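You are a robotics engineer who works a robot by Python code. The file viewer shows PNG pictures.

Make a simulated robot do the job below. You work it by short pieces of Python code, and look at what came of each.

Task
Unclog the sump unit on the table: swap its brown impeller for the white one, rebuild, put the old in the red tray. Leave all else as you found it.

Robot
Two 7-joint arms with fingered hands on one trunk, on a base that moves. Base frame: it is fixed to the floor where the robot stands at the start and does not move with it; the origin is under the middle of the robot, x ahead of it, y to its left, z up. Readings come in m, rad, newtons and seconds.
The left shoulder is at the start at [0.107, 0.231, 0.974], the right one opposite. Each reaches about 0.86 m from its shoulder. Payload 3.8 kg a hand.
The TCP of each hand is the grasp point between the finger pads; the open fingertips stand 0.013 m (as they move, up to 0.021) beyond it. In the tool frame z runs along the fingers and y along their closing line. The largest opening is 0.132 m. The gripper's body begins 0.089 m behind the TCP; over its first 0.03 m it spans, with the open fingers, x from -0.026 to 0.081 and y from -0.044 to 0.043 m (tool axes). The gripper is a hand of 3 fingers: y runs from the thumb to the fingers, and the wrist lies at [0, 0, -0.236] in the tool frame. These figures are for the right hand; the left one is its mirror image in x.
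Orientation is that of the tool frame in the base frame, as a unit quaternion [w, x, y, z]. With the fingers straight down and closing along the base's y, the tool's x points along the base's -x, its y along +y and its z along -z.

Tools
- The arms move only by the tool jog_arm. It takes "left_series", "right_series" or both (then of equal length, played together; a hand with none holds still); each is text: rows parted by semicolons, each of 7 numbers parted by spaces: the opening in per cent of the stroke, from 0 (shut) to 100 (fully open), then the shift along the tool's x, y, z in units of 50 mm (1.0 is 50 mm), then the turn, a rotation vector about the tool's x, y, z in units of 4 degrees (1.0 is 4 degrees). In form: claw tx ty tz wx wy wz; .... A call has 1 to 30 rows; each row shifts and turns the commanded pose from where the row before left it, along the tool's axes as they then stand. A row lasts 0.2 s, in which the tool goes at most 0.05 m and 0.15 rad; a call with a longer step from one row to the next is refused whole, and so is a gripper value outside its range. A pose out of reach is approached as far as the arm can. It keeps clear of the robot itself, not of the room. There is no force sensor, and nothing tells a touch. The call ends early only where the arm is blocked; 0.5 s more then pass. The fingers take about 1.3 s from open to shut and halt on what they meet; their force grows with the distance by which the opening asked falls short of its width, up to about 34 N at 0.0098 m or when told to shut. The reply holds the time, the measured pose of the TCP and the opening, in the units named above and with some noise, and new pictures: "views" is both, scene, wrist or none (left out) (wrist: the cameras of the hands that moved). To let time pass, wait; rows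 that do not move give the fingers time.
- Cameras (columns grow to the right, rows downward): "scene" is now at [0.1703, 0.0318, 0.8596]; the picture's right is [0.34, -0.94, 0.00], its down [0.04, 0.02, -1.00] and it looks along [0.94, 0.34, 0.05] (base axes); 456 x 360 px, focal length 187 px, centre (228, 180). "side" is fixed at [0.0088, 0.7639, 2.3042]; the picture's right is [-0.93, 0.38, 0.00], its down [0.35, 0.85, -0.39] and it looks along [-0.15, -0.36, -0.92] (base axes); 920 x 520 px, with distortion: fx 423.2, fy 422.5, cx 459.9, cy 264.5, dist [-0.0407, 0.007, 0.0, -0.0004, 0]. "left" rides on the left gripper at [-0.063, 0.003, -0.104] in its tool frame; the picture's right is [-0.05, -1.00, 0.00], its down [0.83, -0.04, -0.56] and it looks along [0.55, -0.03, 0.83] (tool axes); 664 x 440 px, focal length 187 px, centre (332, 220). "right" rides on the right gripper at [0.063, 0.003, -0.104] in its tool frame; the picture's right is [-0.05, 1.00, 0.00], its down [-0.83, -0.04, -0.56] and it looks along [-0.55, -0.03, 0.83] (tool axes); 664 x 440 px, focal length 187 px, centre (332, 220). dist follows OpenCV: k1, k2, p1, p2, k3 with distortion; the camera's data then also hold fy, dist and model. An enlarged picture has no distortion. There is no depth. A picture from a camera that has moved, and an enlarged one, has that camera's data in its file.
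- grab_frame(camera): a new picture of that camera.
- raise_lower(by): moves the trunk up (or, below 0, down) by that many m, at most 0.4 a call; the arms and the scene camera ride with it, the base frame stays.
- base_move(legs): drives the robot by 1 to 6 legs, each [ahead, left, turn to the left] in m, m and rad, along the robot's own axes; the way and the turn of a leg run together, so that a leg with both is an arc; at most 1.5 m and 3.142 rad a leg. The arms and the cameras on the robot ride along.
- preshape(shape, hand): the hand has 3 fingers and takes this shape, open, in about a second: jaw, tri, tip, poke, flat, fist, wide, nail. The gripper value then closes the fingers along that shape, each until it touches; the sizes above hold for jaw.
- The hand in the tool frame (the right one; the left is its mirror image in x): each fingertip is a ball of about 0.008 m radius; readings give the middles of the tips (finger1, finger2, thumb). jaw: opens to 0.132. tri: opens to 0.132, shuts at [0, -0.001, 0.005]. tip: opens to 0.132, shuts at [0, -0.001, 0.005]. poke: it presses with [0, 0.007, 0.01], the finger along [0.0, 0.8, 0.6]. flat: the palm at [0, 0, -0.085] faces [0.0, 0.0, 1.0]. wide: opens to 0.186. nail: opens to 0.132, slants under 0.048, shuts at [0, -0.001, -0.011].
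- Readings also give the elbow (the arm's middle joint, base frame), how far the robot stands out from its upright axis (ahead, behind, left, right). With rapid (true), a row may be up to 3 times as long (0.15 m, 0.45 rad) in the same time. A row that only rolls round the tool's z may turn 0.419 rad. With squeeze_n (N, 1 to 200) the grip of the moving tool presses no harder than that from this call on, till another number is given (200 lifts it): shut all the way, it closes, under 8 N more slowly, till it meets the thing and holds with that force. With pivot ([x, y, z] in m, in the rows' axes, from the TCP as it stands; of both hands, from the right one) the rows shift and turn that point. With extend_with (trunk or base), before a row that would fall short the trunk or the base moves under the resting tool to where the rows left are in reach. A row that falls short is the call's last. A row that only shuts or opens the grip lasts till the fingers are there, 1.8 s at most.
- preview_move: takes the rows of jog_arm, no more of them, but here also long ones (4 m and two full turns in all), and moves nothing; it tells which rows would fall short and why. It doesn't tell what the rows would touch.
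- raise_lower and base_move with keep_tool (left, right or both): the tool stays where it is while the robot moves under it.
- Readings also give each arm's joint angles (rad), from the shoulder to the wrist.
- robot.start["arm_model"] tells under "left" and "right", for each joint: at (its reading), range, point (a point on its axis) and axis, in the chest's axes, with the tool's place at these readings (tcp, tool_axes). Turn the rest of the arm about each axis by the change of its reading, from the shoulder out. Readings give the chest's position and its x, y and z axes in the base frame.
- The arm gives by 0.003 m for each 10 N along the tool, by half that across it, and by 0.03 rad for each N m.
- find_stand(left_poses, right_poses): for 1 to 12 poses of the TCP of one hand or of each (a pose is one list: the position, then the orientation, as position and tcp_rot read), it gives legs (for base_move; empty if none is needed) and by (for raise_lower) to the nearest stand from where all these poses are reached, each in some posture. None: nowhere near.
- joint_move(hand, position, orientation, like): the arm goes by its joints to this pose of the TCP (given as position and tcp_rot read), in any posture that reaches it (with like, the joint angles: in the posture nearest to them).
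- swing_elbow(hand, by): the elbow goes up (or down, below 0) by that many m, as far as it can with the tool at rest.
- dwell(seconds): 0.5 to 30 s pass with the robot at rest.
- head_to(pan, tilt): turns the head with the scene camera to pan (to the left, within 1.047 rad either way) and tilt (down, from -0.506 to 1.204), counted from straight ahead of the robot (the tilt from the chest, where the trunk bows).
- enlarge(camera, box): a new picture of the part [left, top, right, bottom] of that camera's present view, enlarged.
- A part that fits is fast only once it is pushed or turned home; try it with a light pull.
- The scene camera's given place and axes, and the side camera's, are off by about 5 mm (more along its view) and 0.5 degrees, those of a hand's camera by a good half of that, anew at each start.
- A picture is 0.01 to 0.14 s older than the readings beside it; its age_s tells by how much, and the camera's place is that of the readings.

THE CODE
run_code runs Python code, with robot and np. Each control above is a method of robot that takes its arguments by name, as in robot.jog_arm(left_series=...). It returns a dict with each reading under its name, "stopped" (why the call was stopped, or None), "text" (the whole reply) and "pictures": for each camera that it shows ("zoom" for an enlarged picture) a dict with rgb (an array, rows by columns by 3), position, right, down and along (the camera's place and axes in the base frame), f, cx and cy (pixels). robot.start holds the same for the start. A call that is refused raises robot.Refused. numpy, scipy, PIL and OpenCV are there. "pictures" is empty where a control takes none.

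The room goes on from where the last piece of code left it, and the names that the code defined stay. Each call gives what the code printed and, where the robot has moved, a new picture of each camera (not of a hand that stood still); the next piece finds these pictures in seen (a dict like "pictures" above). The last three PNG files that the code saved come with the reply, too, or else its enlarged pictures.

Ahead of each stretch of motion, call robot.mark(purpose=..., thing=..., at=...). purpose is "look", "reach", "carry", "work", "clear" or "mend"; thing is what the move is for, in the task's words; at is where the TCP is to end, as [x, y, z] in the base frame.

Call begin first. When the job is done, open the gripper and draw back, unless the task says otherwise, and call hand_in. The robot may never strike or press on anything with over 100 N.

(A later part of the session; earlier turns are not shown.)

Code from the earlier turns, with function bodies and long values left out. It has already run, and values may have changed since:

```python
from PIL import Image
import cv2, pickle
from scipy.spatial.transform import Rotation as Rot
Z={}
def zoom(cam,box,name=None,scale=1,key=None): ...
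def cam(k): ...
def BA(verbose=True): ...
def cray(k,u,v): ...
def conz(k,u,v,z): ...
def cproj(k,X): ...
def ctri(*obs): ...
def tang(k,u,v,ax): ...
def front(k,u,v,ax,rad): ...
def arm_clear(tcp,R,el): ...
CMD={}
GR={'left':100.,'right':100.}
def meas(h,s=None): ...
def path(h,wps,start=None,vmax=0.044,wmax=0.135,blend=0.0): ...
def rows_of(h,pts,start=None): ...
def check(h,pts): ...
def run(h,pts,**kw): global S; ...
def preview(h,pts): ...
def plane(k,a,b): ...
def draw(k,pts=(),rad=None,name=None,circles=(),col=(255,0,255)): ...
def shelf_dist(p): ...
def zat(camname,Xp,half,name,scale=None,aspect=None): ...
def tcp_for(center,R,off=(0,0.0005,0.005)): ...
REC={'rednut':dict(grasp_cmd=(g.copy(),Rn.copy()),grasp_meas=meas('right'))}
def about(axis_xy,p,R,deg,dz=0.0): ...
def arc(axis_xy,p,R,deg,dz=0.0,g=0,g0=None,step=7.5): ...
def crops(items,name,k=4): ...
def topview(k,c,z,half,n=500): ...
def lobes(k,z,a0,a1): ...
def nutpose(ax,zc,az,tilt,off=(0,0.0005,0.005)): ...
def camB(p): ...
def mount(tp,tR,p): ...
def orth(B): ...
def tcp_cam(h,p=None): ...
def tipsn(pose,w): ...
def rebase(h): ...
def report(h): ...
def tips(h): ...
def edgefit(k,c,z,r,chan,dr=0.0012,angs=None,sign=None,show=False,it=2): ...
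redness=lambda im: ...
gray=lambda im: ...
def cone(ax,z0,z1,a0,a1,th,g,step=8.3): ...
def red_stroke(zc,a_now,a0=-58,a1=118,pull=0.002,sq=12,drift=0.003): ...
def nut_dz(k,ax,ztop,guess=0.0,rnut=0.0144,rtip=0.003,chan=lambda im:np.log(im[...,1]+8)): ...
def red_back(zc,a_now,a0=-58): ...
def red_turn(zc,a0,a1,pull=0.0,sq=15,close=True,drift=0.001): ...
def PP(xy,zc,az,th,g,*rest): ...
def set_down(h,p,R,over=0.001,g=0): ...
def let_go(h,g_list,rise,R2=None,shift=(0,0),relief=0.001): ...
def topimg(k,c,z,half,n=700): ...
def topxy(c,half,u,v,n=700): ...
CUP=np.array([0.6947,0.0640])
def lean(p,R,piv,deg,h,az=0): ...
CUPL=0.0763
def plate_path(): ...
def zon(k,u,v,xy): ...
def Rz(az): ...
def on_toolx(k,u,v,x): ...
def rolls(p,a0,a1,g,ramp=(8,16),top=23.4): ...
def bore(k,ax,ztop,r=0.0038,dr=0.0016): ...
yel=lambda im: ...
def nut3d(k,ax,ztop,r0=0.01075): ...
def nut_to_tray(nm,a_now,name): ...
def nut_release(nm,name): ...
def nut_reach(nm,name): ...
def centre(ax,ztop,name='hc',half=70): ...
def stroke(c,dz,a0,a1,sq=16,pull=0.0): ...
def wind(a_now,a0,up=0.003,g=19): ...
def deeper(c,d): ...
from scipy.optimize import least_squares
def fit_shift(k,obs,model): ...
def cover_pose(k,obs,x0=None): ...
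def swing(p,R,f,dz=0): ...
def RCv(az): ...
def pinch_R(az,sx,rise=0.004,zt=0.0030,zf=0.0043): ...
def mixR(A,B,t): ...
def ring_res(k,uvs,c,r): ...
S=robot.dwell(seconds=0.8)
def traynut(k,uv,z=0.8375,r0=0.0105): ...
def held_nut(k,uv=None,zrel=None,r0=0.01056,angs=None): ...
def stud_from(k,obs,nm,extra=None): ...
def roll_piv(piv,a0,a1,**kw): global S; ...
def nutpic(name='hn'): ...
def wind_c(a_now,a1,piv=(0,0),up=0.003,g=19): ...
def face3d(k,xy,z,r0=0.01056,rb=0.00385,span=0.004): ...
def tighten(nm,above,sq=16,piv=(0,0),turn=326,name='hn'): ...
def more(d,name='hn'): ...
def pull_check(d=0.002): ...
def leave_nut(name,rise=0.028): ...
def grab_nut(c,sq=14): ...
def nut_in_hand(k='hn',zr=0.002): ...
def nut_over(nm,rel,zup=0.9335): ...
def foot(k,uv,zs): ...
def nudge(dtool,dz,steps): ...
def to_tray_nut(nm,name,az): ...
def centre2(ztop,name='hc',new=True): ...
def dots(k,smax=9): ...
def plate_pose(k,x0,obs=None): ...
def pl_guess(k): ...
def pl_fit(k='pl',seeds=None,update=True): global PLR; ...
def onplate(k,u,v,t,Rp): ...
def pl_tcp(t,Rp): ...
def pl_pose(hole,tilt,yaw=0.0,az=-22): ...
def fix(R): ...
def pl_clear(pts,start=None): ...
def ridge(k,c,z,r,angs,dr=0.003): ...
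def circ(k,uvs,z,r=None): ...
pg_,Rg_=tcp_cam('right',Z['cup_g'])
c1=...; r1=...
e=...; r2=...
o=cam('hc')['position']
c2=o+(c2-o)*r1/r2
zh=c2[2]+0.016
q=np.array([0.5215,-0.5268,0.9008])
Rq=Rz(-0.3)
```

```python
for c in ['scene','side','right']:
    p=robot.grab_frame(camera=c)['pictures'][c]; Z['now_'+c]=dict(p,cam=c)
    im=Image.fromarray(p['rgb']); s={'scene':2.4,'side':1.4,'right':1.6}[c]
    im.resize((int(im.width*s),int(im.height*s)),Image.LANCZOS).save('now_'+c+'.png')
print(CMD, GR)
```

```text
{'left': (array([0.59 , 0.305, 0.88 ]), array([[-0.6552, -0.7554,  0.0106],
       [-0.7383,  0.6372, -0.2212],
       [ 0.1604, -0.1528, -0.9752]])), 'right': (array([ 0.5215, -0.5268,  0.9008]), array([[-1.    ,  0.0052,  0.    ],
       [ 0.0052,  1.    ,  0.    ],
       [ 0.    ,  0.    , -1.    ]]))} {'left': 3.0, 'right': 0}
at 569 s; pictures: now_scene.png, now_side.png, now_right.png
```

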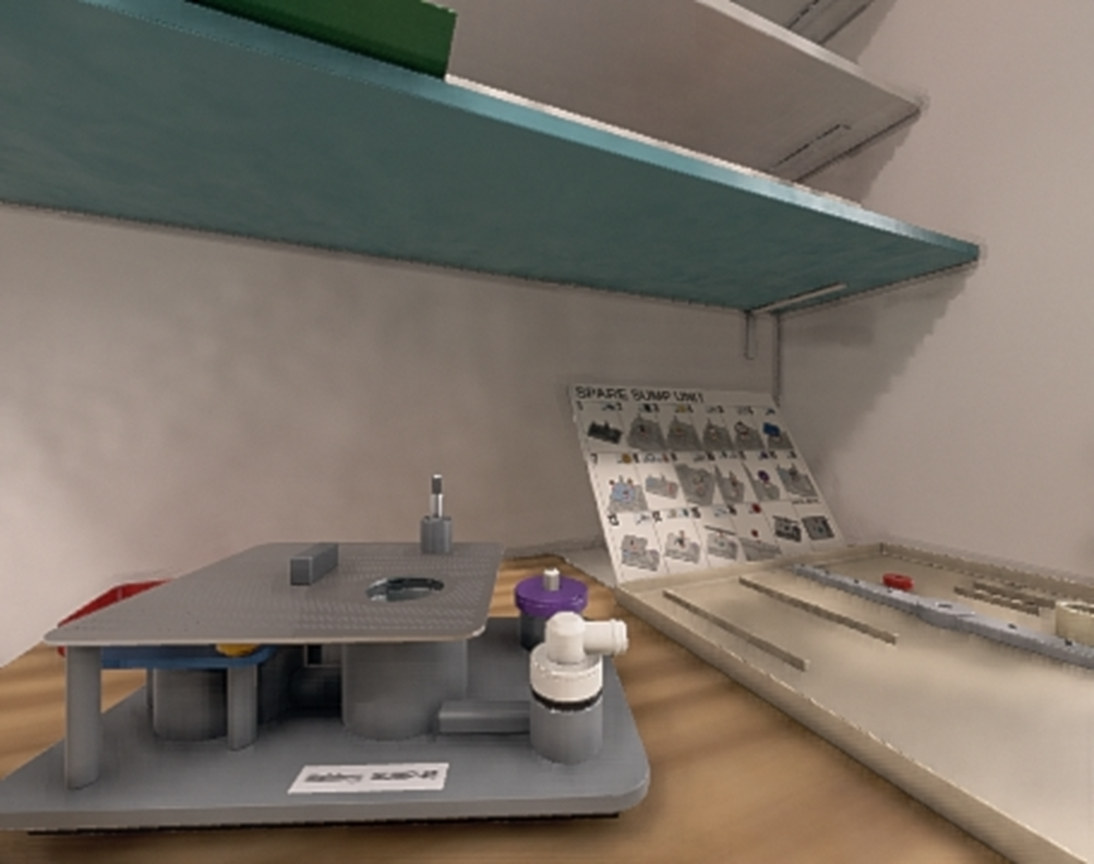

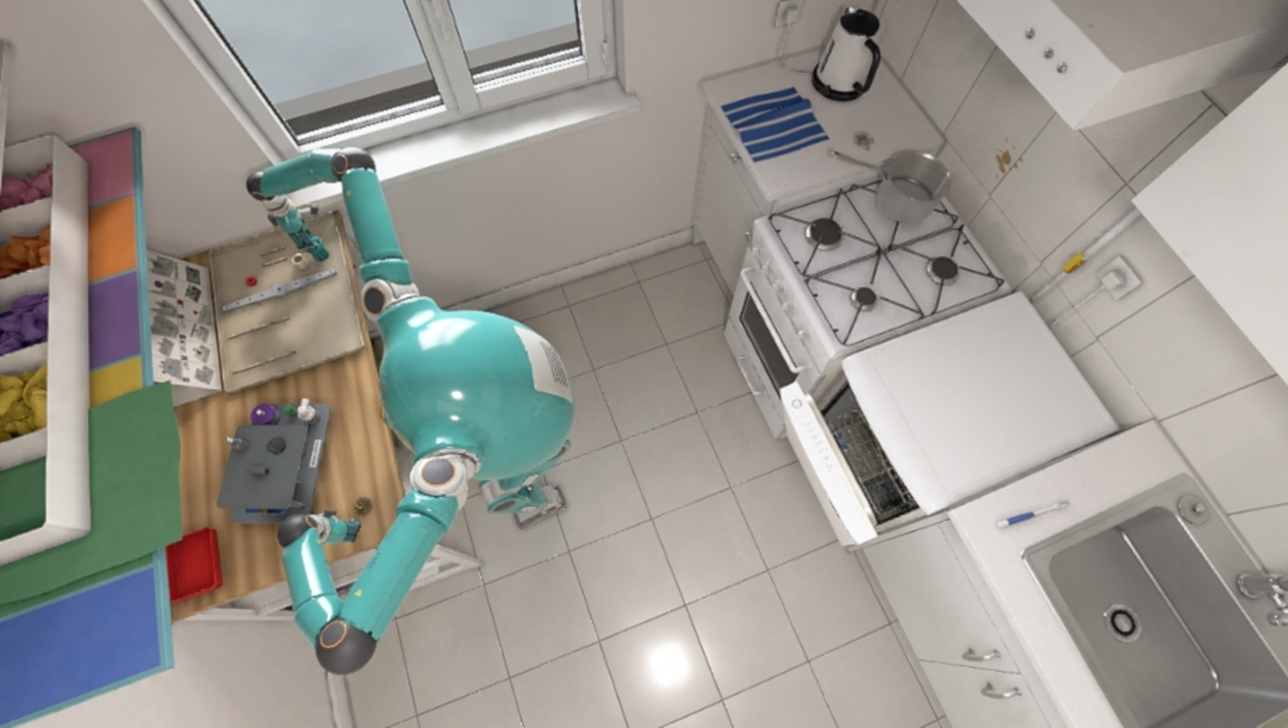

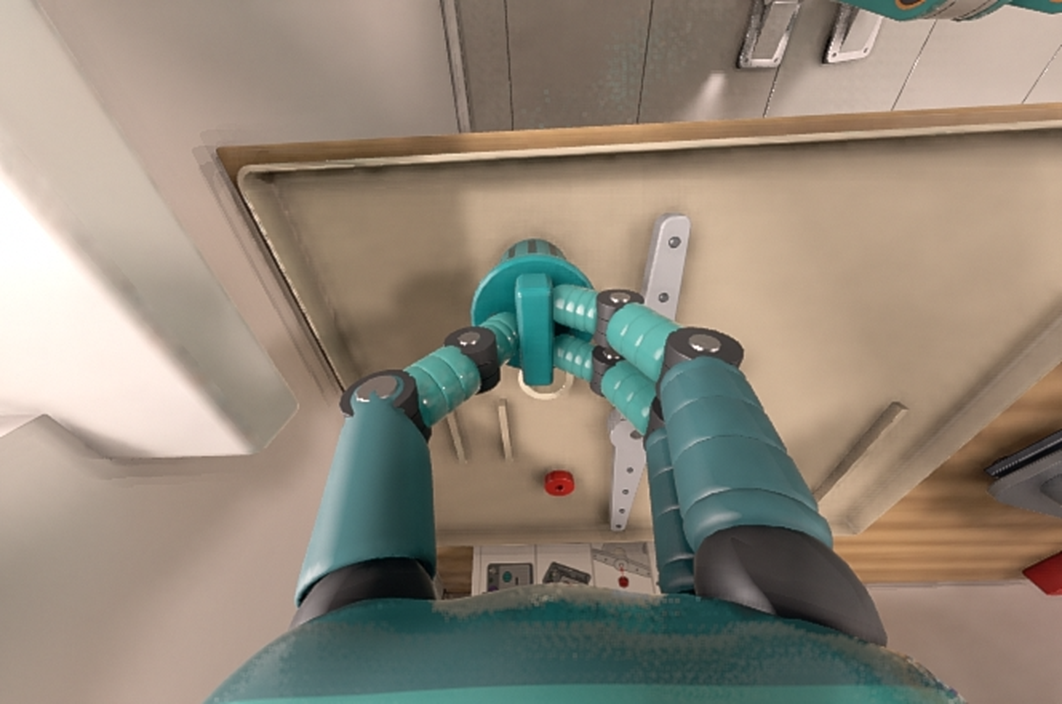

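```python
p0,R0=CMD['right']
def cup_pose(zb,deg,az=89,laz=0,xy=CUP,off=(0,-0.0014)):
    "pose with the cup's bottom centre at (xy,zb), leaning deg toward -laz"
    ax=np.array([np.sin(np.radians(laz)),-np.cos(np.radians(laz)),0]); R=Rot.from_rotvec(ax*np.radians(deg)).as_matrix()@Rz(az)
    return np.r_[xy[:2],zb]-R@np.array([off[0],off[1],CUPL]),R
for deg in (0,4,6,8):
    pe,Re=cup_pose(0.927,deg)
    pts=path('right',[(p0+[0,0,0.03],R0,0,0.01),(np.array([0.535,-0.47,0.99]),Rz(8),0),(np.array([0.62,-0.12,1.02]),mixR(Rz(8),Re,0.75),0),(pe+[-0.004,-0.008,0.008],Re,0),(pe,Re,0,0.008)])
    print(deg,pe); check('right',pts)
```

```text
0 [0.6933 0.064  1.0033]
rows 21 shelf clearance -0.016 at row 18 ik err 0.0002 q [ 1.94  0.88 -1.02  1.74  1.73 -1.84 -1.79] elbow [ 0.599 -0.207  1.155]
4 [0.688 0.064 1.003]
rows 21 shelf clearance -0.006 at row 18 ik err 0.0002 q [ 1.94  0.9  -1.01  1.83  1.69 -1.82 -1.74] elbow [ 0.596 -0.213  1.156]
6 [0.6853 0.064  1.0027]
rows 21 shelf clearance 0.003 at row 18 ik err 0.0002 q [ 1.94  0.91 -1.01  1.87  1.67 -1.81 -1.71] elbow [ 0.595 -0.216  1.157]
8 [0.6827 0.064  1.0024]
rows 21 shelf clearance 0.013 at row 18 ik err 0.0002 q [ 1.94  0.92 -1.01  1.92  1.64 -1.8  -1.68] elbow [ 0.594 -0.219  1.157]
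at 569 s; pictures: none, as the robot has not moved
```

```python
pe,Re=cup_pose(0.928,8)
robot.mark(purpose="carry",thing="teal cup",at=[0.696,0.064,0.944])
pts=path('right',[(p0+[0,0,0.008],R0,0,0.008),(p0+[0,0,0.03],R0,0,0.022),(np.array([0.535,-0.47,0.99]),Rz(10),0),(np.array([0.62,-0.12,1.02]),mixR(Rz(10),Re,0.75),0),(pe+[-0.004,-0.010,0.006],Re,0),(pe,Re,0,0.008)])
check('right',pts)
run('right',pts)
zoom('right',[232,135,432,268],'hc2',1.5)
zat('scene',[0.6947,0.064,0.94],45,'sc')
```

```text
rows 20 shelf clearance 0.014 at row 18 ik err 0.0001 q [ 1.94  0.92 -1.01  1.92  1.65 -1.8  -1.68] elbow [ 0.593 -0.219  1.158]
right t 573.5 tcp [0.6838 0.0634 1.0063] tcp-cmd mm [ 1.1 -0.6  2.9] rot deg [ 0.03  0.02 -0.18] w 0.0097 stopped None
   tips [[0.0124, 0.0105, 0.005], [-0.0114, 0.0112, 0.0052], [0.0006, -0.0135, 0.0036]] elbow [0.5922, -0.2242, 1.1641] clear 0.011 q [1.962, 0.932, -1.033, 1.915, 1.66, -1.78, -1.684] chest [0.2509, 0.1401, 1.1038]
at 574 s; pictures: scene, right, side, hc2.png, sc.png
```

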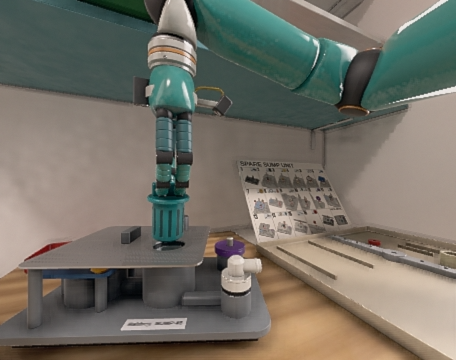

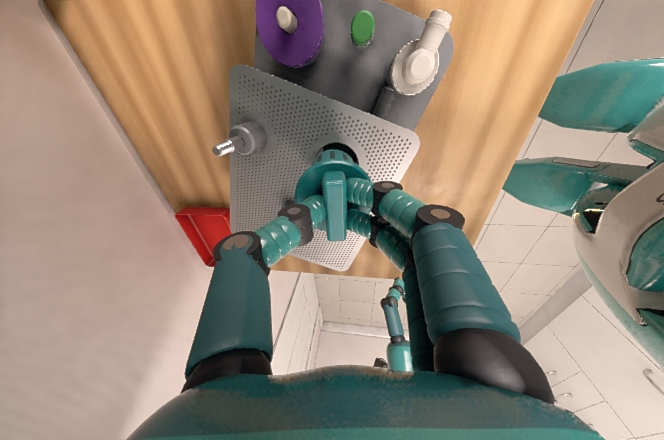

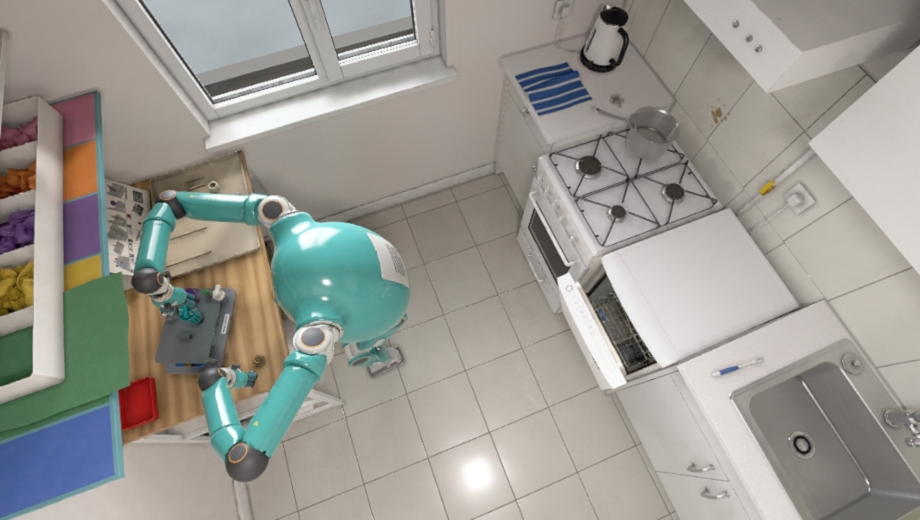

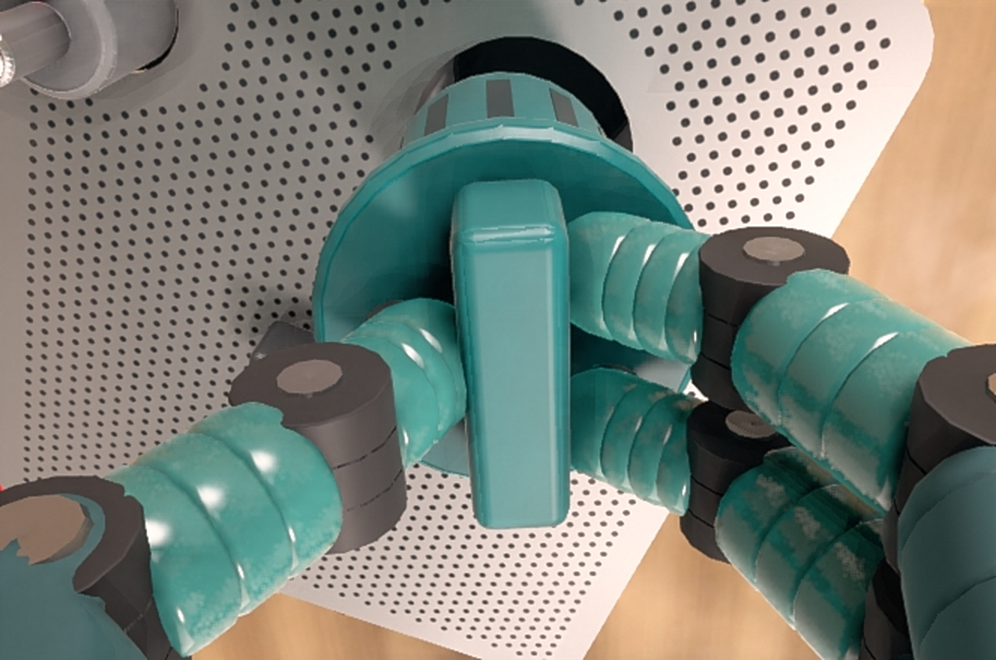

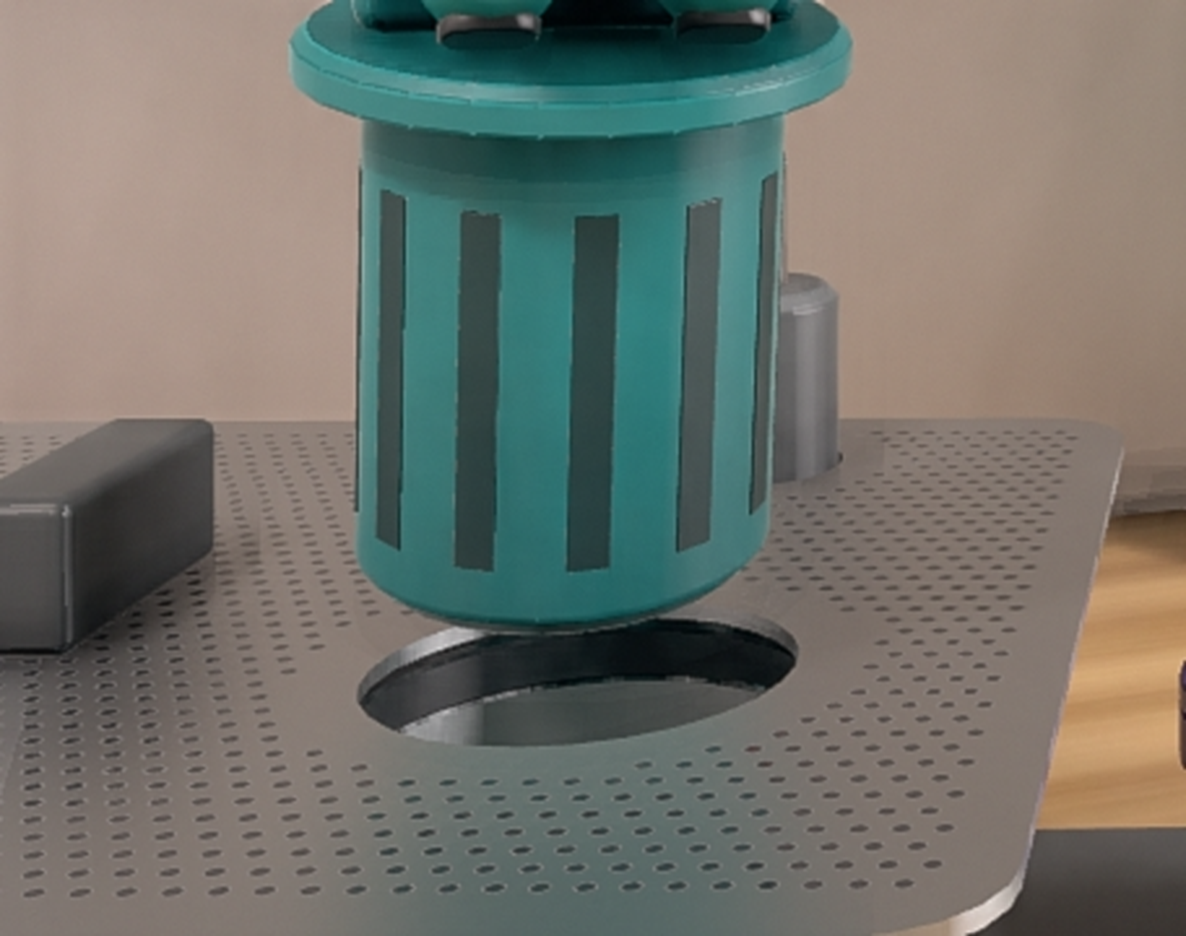

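```python
def ray(k,u,v):
    r=cray(k,u,v); r=r[1] if isinstance(r,tuple) else r
    return r/np.linalg.norm(r)
def azr(k,u,v): r=ray(k,u,v); return np.arctan2(r[1],r[0])
o=cam('sc')['position']; D=np.linalg.norm(np.array(CUP[:2])-o[:2])
aL,aR=azr('sc',358,545),azr('sc',771.5,520); hL,hR=azr('sc',357.5,695),azr('sc',797.5,655)
print('cup lateral (left +) vs hole mm',((aL+aR)/2-(hL+hR)/2)*D*1000,'widths',(aL-aR)*D,(hL-hR)*D)
tL,tR=azr('sc',364,125),azr('sc',783,120); print('top lateral',((tL+tR)/2-(hL+hR)/2)*D*1000,(tL-tR)*D)
p,R=tcp_cam('right',Z['hc2'] if False else None)
b=p+R@np.array([0,-0.0014,CUPL]); print('model bottom',b, np.array(CUP))
print(circ('sc',[(358,695),(400,735),(500,746),(620,736),(720,712),(797,658),(760,624),(700,618),(420,634)],0.9195))
print(circ('hc2',[(405,118),(440,70),(480,44),(530,37),(580,52),(615,88),(633,135)],0.9195))
# cup bottom ring in the hand picture
t=np.linspace(0,2*np.pi,40)
ring=[p+R@np.array([0.022*np.cos(a),-0.0014+0.022*np.sin(a),CUPL-0.002]) for a in t]
draw('hc2',ring,circles=[((*CUP[:2],0.9195),0.0233)],name='o1'); draw('sc',ring,circles=[((*CUP[:2],0.9195),0.0233)],name='o2')
```

```text
Traceback (most recent call last):
  File "code234", line 3, in ray
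    r=cray(k,u,v); r=r[1] if isinstance(r,tuple) else r
  File "code19", line 2, in cray
    def cray(k,u,v): return ray(cam(k),u,v)
                                ~~~^^^
  File "code18", line 19, in cam
    return corr(p,CAL[p['cam']])
  File "code18", line 13, in corr
    U,_,Vt=np.linalg.svd(B); B=U@Vt
           ~~~~~~~~~~~~~^^^
RecursionError: maximum recursion depth exceeded
at 574 s; pictures: none, as the robot has not moved
```

```python
import linecache
def ray(p,u,v):
    if isinstance(p,str): p=Z[p]
    x=(u-p['cx'])/p['f']; y=(v-p['cy'])/p.get('fy',p['f'])
    if 'dist' in p and p['dist'] is not None and np.any(p['dist']):
        q=cv2.undistortPoints(np.array([[[x,y]]],float),np.eye(3),np.array(p['dist'],float))[0,0]; x,y=q
    d=np.array(p['along'])+x*np.array(p['right'])+y*np.array(p['down'])
    return np.array(p['position'],float),d/np.linalg.norm(d)
def azr(k,u,v): r=cray(k,u,v)[1]; return np.arctan2(r[1],r[0])
o_=cam('sc')['position']; D_=np.linalg.norm(np.array(CUP[:2])-o_[:2])
aL,aR=azr('sc',358,545),azr('sc',771.5,520); hL,hR=azr('sc',357.5,695),azr('sc',797.5,655)
print('cup lateral (left +) vs hole mm',((aL+aR)/2-(hL+hR)/2)*D_*1000,'widths',(aL-aR)*D_,(hL-hR)*D_)
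tL,tR=azr('sc',364,125),azr('sc',783,120); print('top lateral',((tL+tR)/2-(hL+hR)/2)*D_*1000,(tL-tR)*D_)
p,R=tcp_cam('right')
b_=p+R@np.array([0,-0.0014,CUPL]); print('model bottom',b_, np.array(CUP))
print(circ('sc',[(358,695),(400,735),(500,746),(620,736),(720,712),(797,658),(760,624),(700,618),(420,634)],0.9195))
print(circ('hc2',[(405,118),(440,70),(480,44),(530,37),(580,52),(615,88),(633,135)],0.9195))
ring_=[p+R@np.array([0.022*np.cos(a),-0.0014+0.022*np.sin(a),CUPL-0.002]) for a in np.linspace(0,2*np.pi,30)]
draw('hc2',ring_,circles=[((*CUP[:2],0.9195),0.0233)],name='o1'); draw('sc',ring_,circles=[((*CUP[:2],0.9195),0.0233)],name='o2')
```

```text
cup lateral (left +) vs hole mm 1.4438157124770827 widths 0.043913637443261246 0.046862348680265994
top lateral 0.5650793904005752 0.044572219944795106
model bottom [0.6957 0.0634 0.9309] [0.6947 0.064 ]
(array([0.6893, 0.0668, 0.9195]), np.float64(0.022456553411437794), np.float64(0.002594136089098604))
(array([0.6945, 0.0646, 0.9195]), np.float64(0.02457799595357252), np.float64(0.0006076622710736619))
at 574 s; pictures: o1.png, o2.png
```

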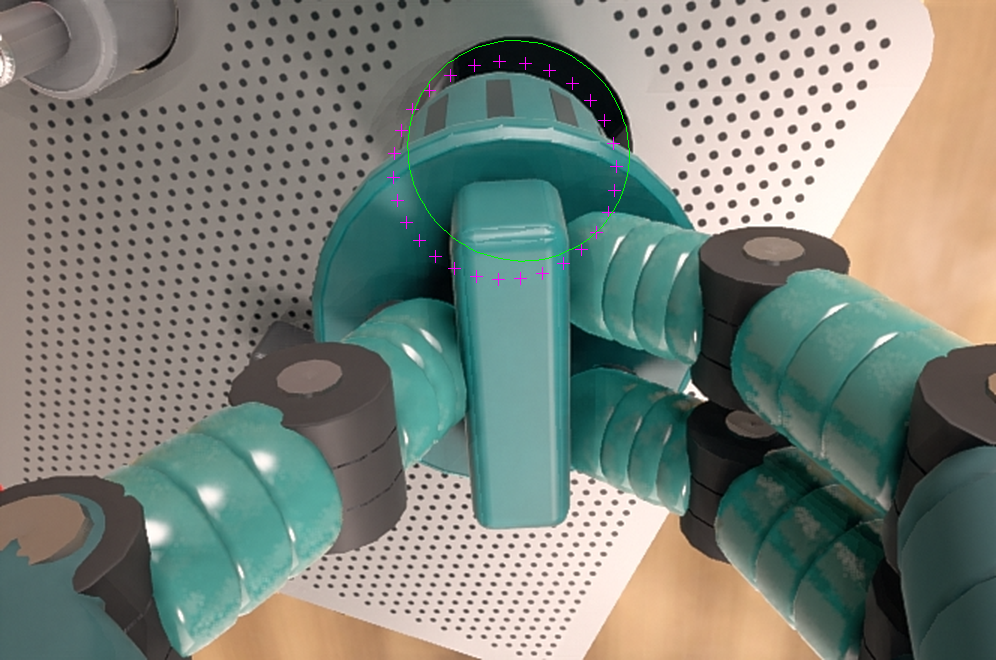

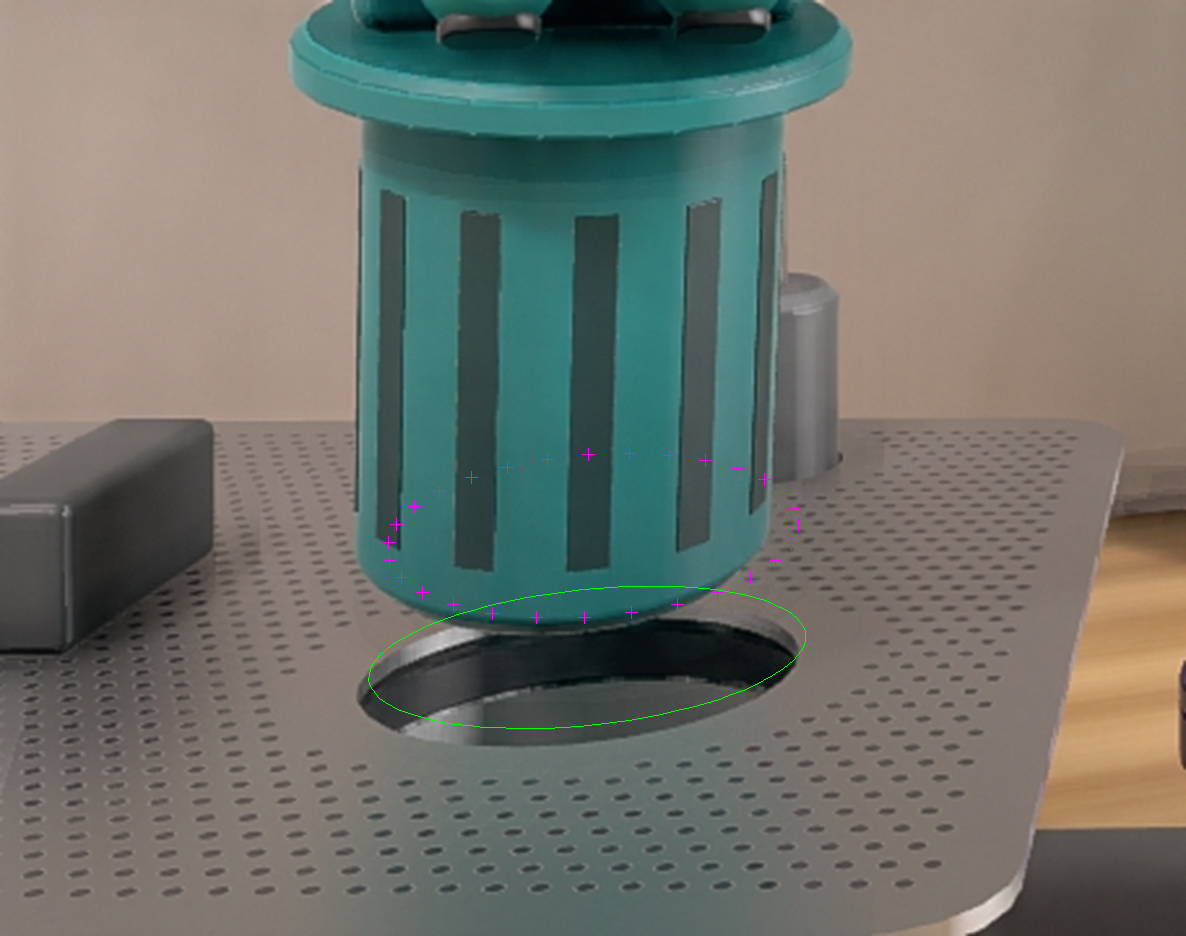

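```python
XY=np.array(CUP[:2])+[-0.0007,-0.0012]
def cup_in(zb,deg):
    xy=XY+np.array([max(0.9185-0.002-zb,0)*np.tan(np.radians(deg)),0]); return (*cup_pose(zb,deg,xy=xy),0)
pts=[cup_in(0.924,7.5),cup_in(0.9195,6.5),cup_in(0.915,5.2),cup_in(0.910,3.8),cup_in(0.904,2.2),cup_in(0.897,0.8),cup_in(0.889,0),cup_in(0.880,0),cup_in(0.872,0)]
check('right',pts)
for q_ in pts: print(np.round(q_[0],4), round(arm_clear(q_[0]+[0.001,0,0.003],q_[1],S['right_elbow']),4))
```

```text
rows 9 shelf clearance 0.012 at row 2 ik err 0.0001 q [ 1.87  0.89 -1.08  1.8   1.66 -1.74 -1.78] elbow [ 0.598 -0.216  1.132]
[0.6827 0.0628 0.9995] 0.0117
[0.684  0.0628 0.9952] 0.0105
[0.6858 0.0628 0.9909] 0.0092
[0.688  0.0628 0.986 ] 0.0096
[0.6902 0.0628 0.9802] 0.0126
[0.6918 0.0628 0.9733] 0.0188
[0.6926 0.0628 0.9653] 0.0267
[0.6926 0.0628 0.9563] 0.0341
[0.6926 0.0628 0.9483] 0.0404
at 574 s; pictures: none, as the robot has not moved
```

```python
run('right',pts)
zoom('right',[232,135,432,268],'hc2',1.5)
zat('scene',[0.6947,0.064,0.93],45,'sc')
```

```text
right t 575.8 tcp [0.6938 0.0623 0.9502] tcp-cmd mm [ 1.2 -0.5  1.9] rot deg [ 0.11 -0.06 -0.26] w 0.0097 stopped None
   tips [[0.0124, 0.0105, 0.005], [-0.0114, 0.0112, 0.0052], [0.0006, -0.0135, 0.0036]] elbow [0.5945, -0.2168, 1.1326] clear 0.041 q [1.868, 0.892, -1.089, 1.801, 1.662, -1.735, -1.784] chest [0.2511, 0.1391, 1.1047]
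at 576 s; pictures: scene, right, side, hc2.png, sc.png
```

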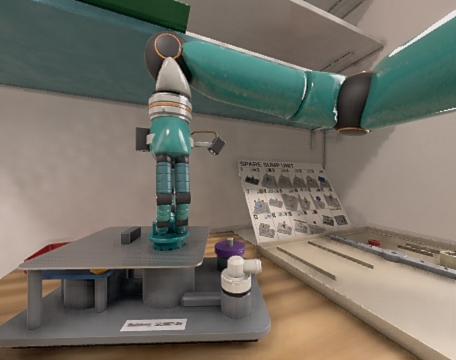

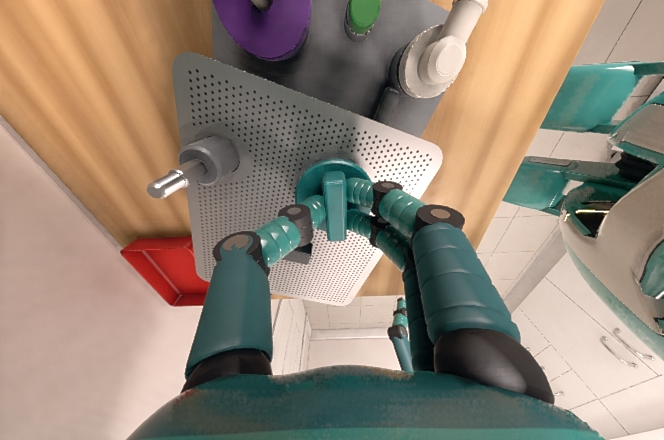

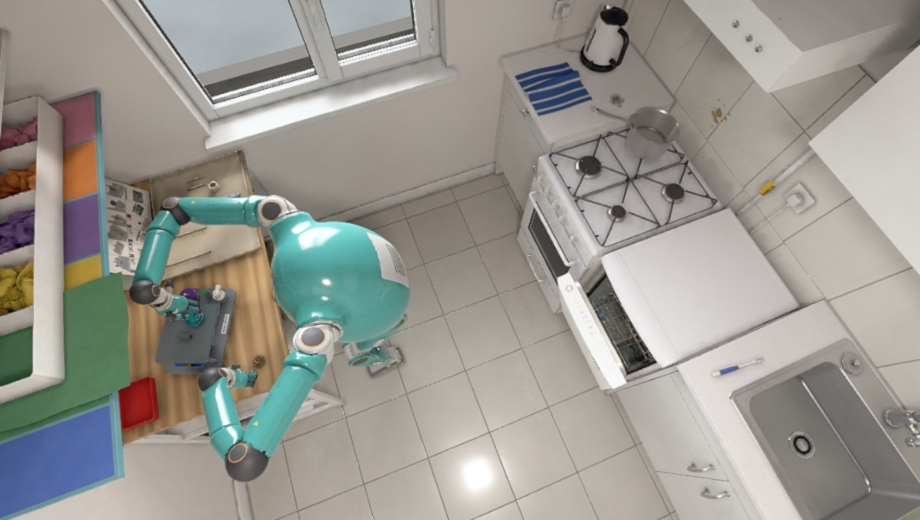

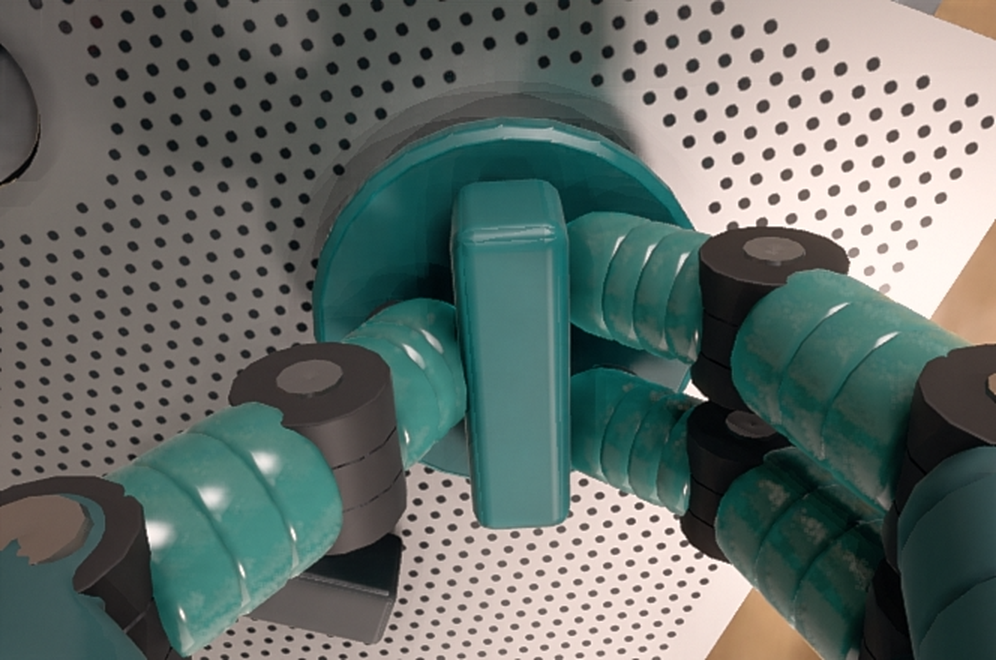

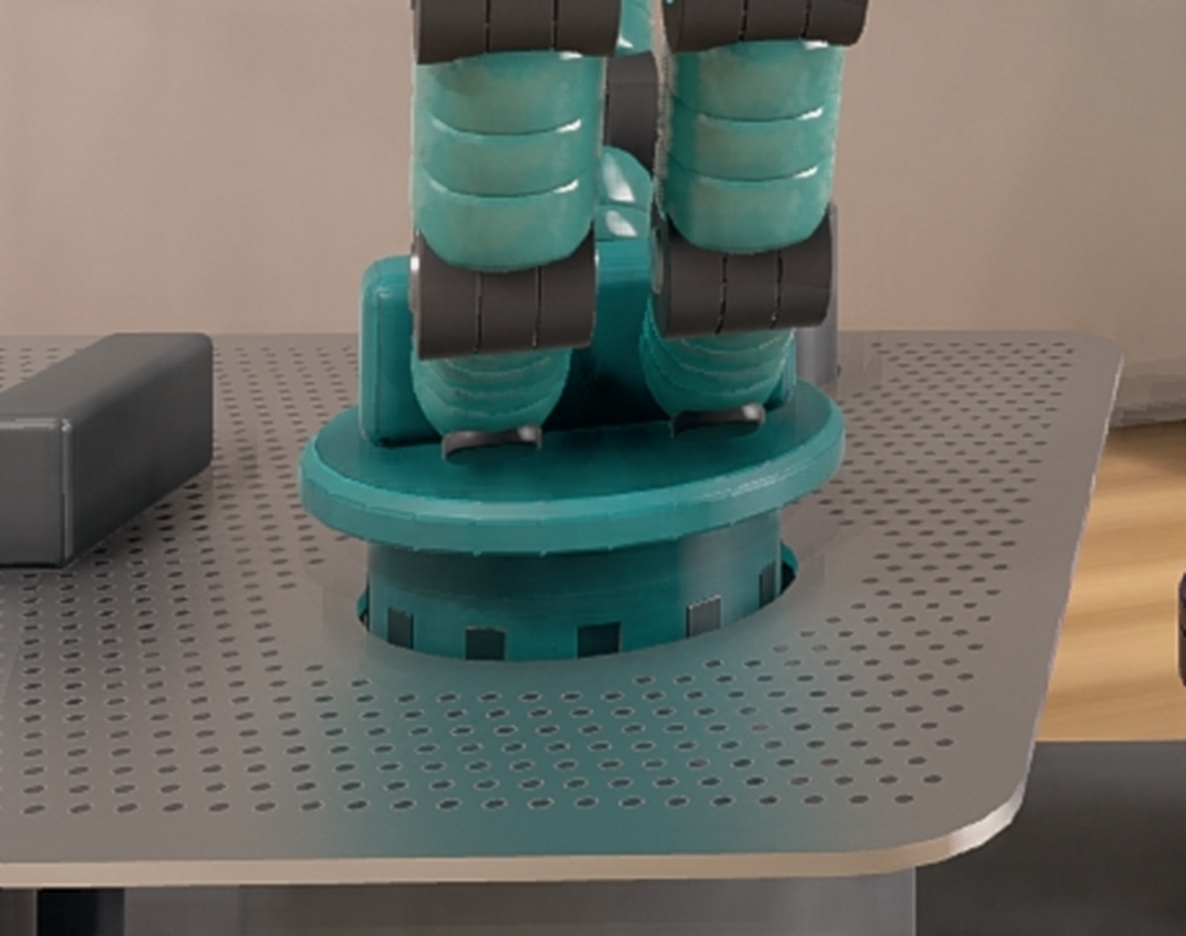

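```python
robot.mark(purpose="work",thing="teal cup",at=[0.696,0.064,0.939])
p,R=CMD['right']
run('right',[(p+[0,0,-0.005],R,0),(p+[0,0,-0.008],R,0),(p+[0,0,-0.0102],R,0)])
zoom('right',[232,135,432,268],'hc2',1.5)
zat('scene',[0.6947,0.064,0.93],45,'sc')
```

```text
right t 576.6 tcp [0.6943 0.0619 0.9417] tcp-cmd mm [ 1.7 -0.9  3.6] rot deg [ 0.21 -0.12 -0.2 ] w 0.0096 stopped None
   tips [[0.0124, 0.0124, 0.0049], [-0.0114, 0.0112, 0.0052], [0.0006, -0.0135, 0.0036]] elbow [0.5961, -0.2163, 1.1319] clear 0.048 q [1.85, 0.89, -1.096, 1.808, 1.646, -1.721, -1.784] chest [0.2506, 0.1389, 1.1048]
at 577 s; pictures: scene, right, side, hc2.png, sc.png
```

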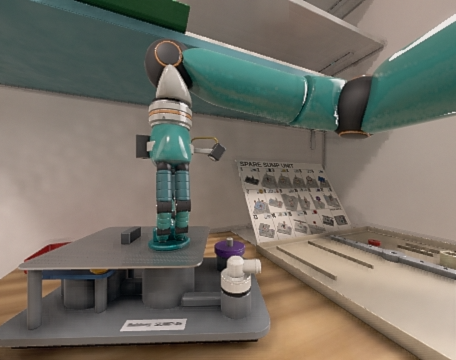

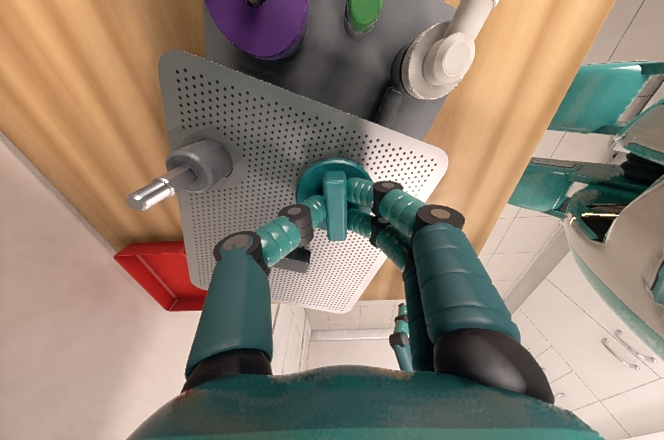

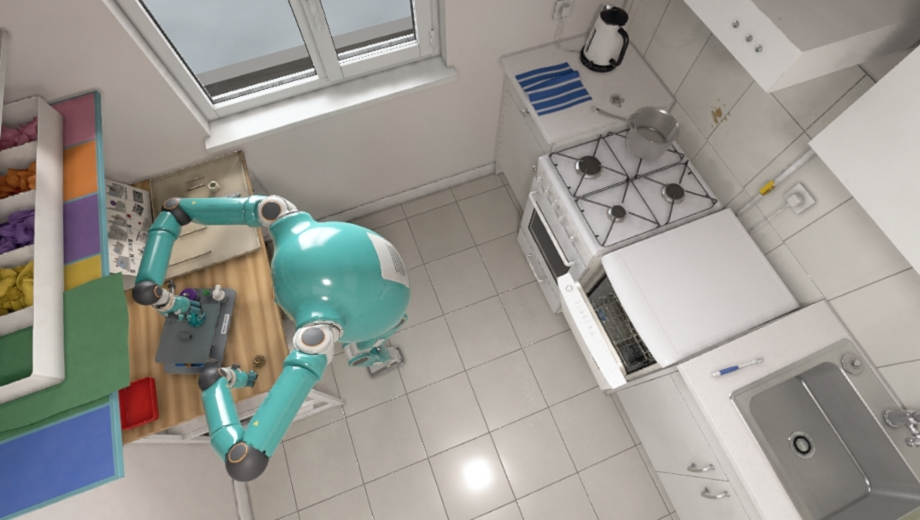

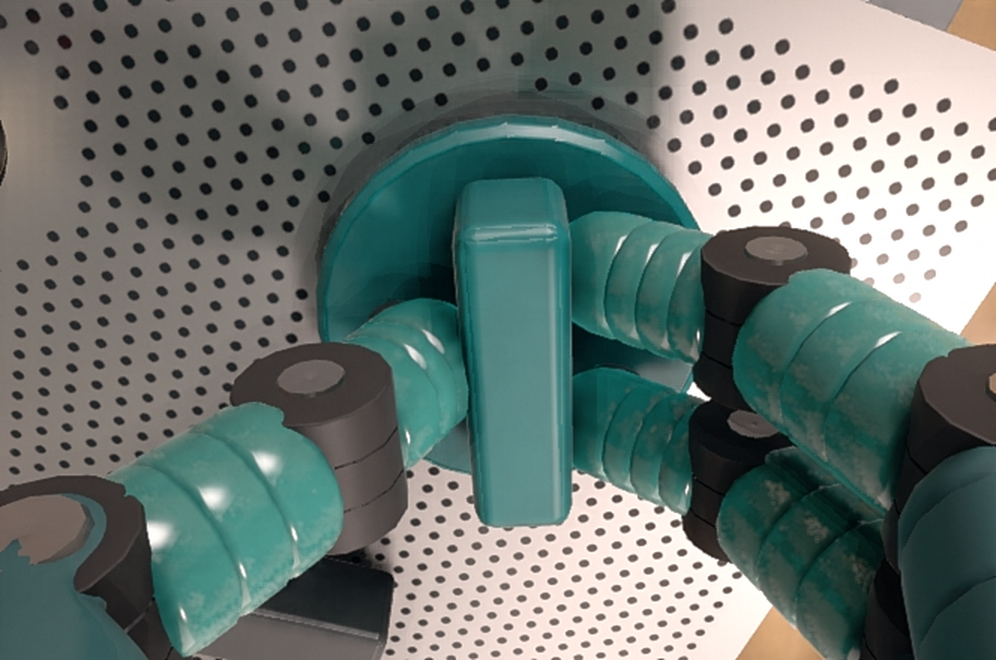

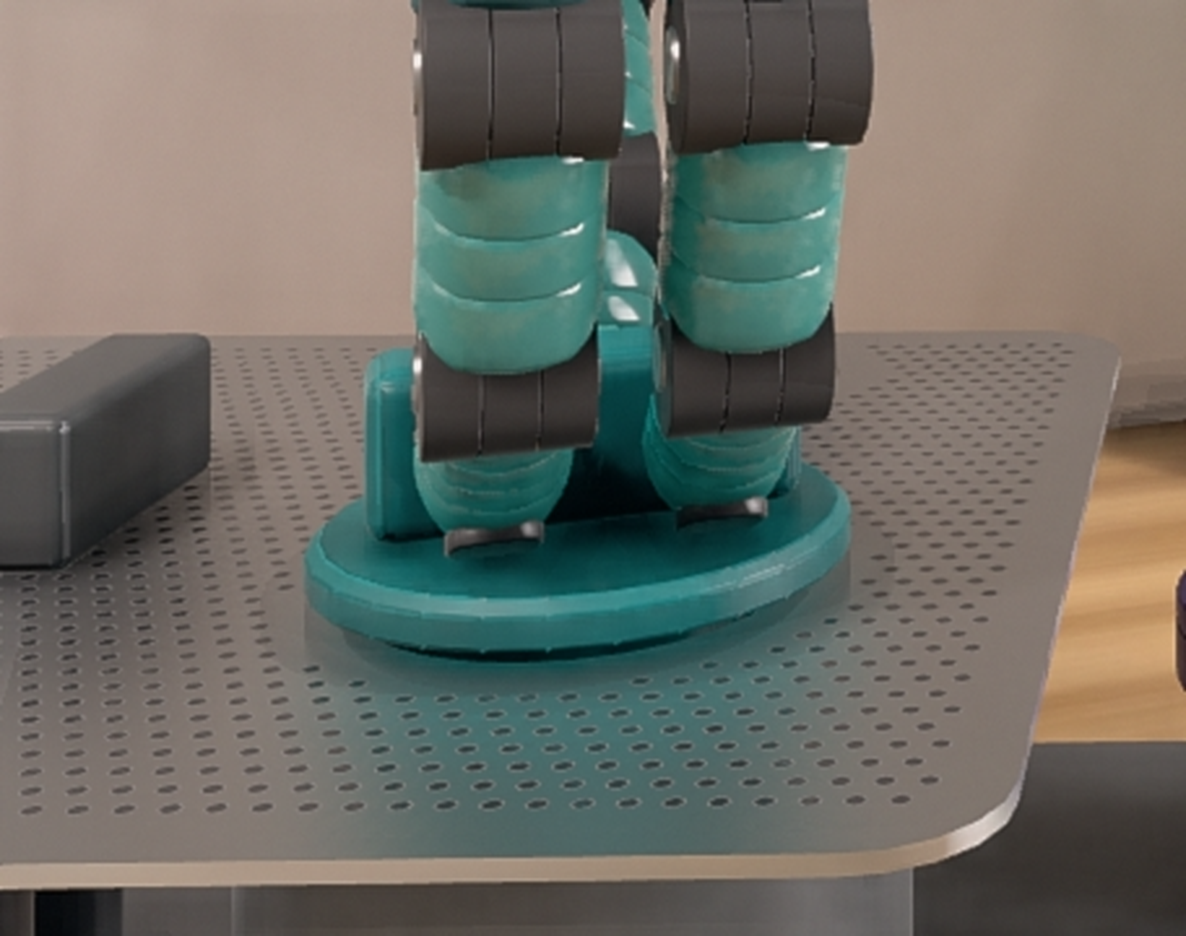

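```python
PIVC=np.array([-0.0015,-0.0012])
roll_piv(PIVC,89,-71)
zoom('right',[232,135,432,268],'hc2',1.5)
zat('scene',[0.6947,0.064,0.93],45,'sc')
```

```text
right t 578.7 tcp [0.6952 0.064  0.9384] tcp-cmd mm [ 0.7 -2.1  0.3] rot deg [-0.2  -0.16 -0.47] w 0.0105 stopped None
   tips [[0.012, 0.0111, 0.0055], [-0.0114, 0.0112, 0.0052], [0.0006, -0.0135, 0.0036]] elbow [0.5972, -0.2141, 1.1462] clear 0.051 q [1.916, 0.904, -1.189, 1.799, 1.684, -1.662, 1.007] chest [0.2494, 0.1396, 1.1035]
at 579 s; pictures: scene, right, side, hc2.png, sc.png
```

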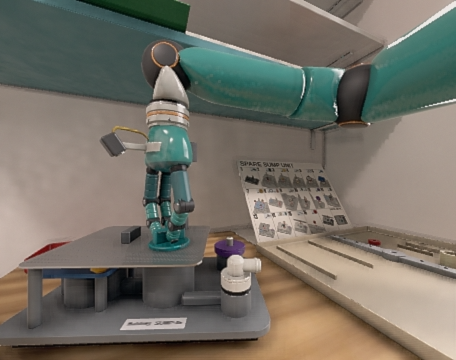

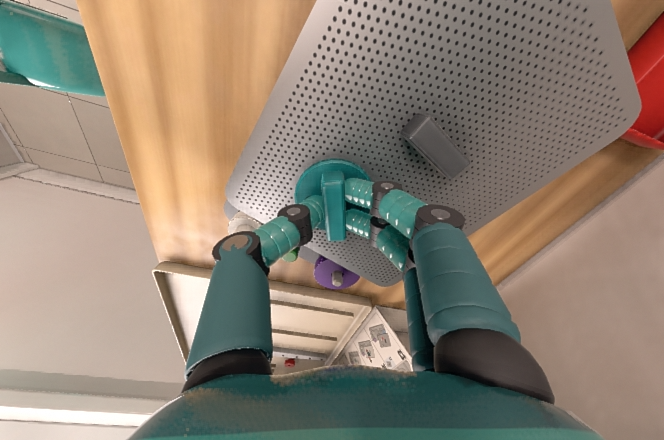

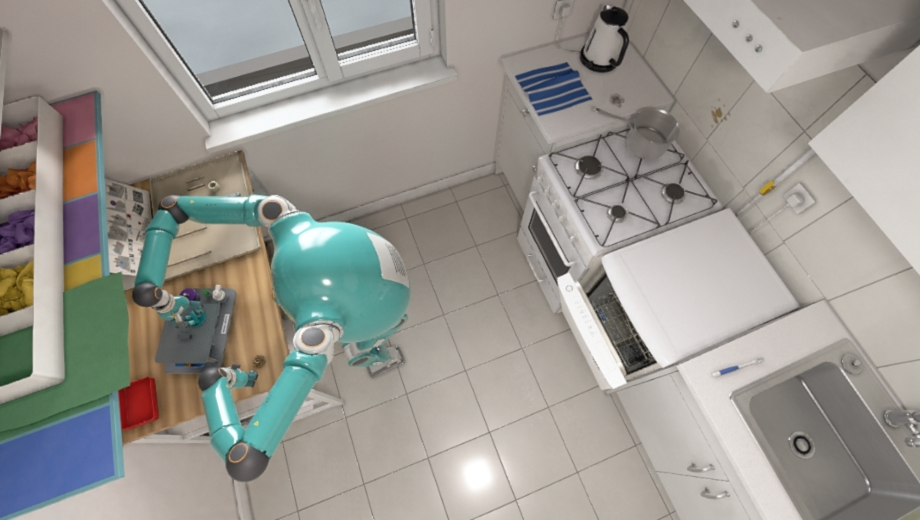

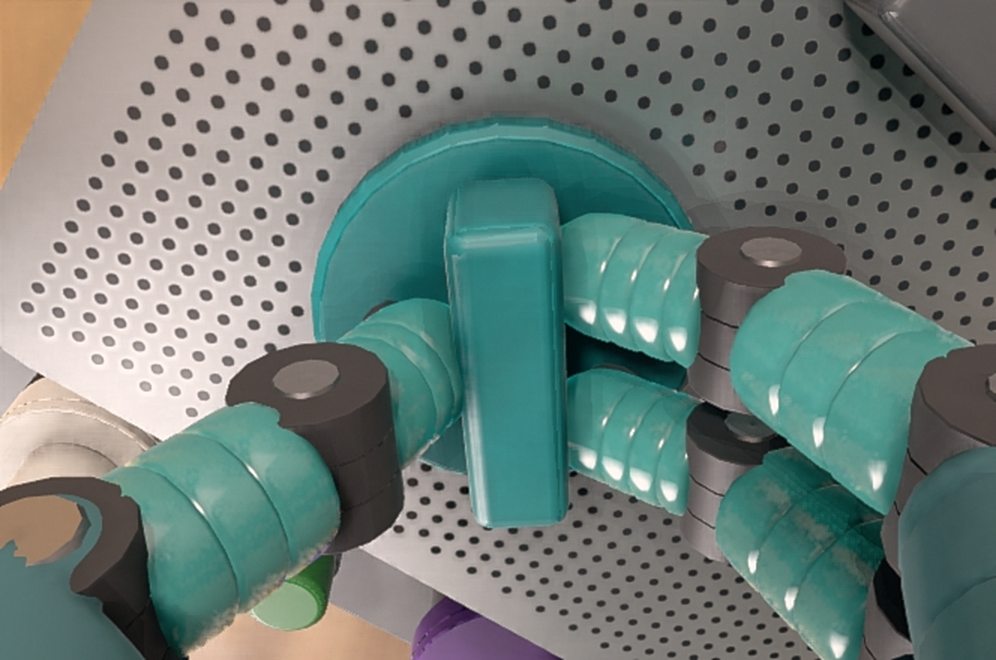

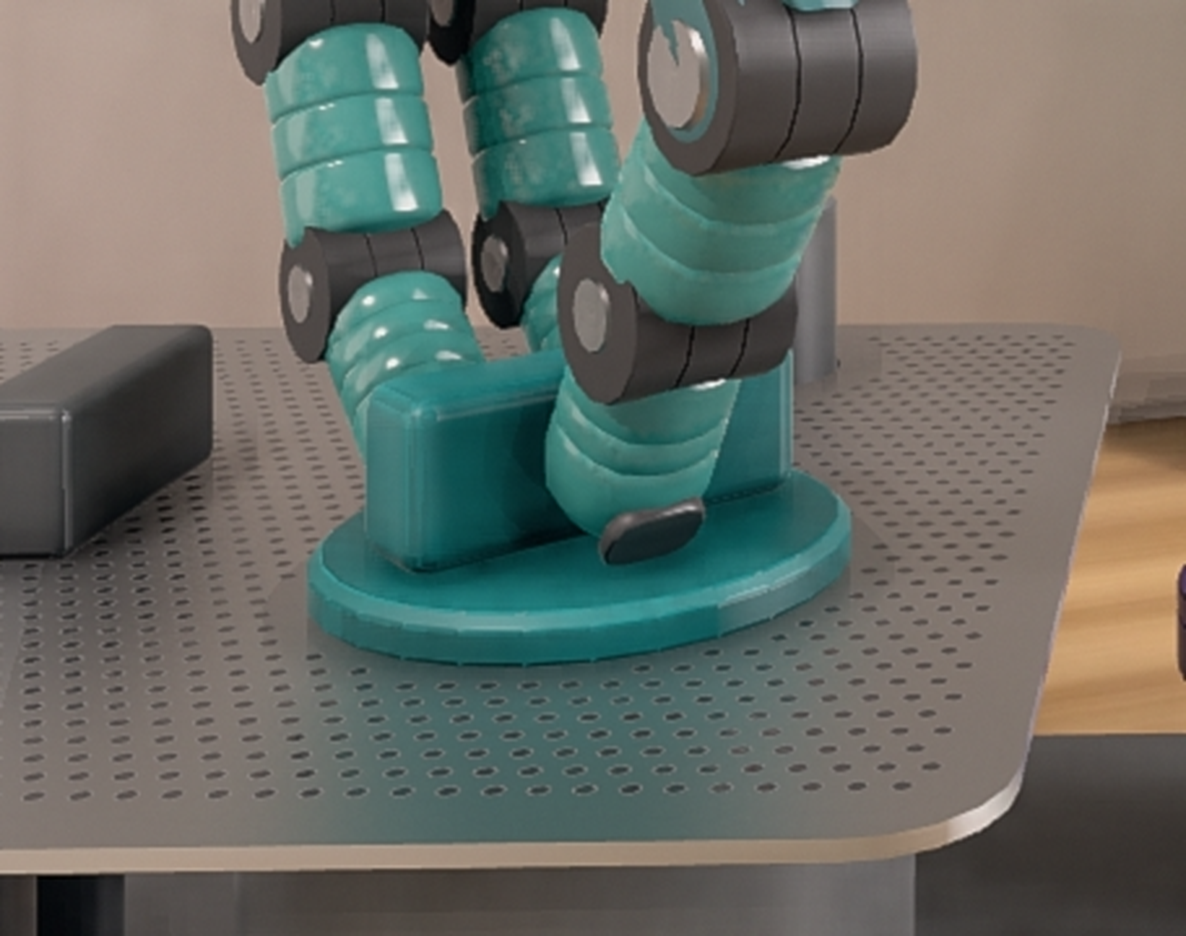

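```python
roll_piv(PIVC,-71,-101)
zoom('right',[232,135,432,268],'hc2',1.5)
zat('scene',[0.6947,0.064,0.93],45,'sc')
```

```text
right t 579.7 tcp [0.6949 0.0641 0.9374] tcp-cmd mm [-0.4 -1.5 -0.7] rot deg [-0.07  0.18 -0.29] w 0.0105 stopped None
   tips [[0.012, 0.0111, 0.0055], [-0.0114, 0.0112, 0.0052], [0.0006, -0.0135, 0.0036]] elbow [0.5964, -0.2162, 1.1432] clear 0.051 q [1.918, 0.904, -1.192, 1.794, 1.688, -1.658, 1.524] chest [0.2494, 0.1394, 1.1036]
at 580 s; pictures: scene, right, side, hc2.png, sc.png
```

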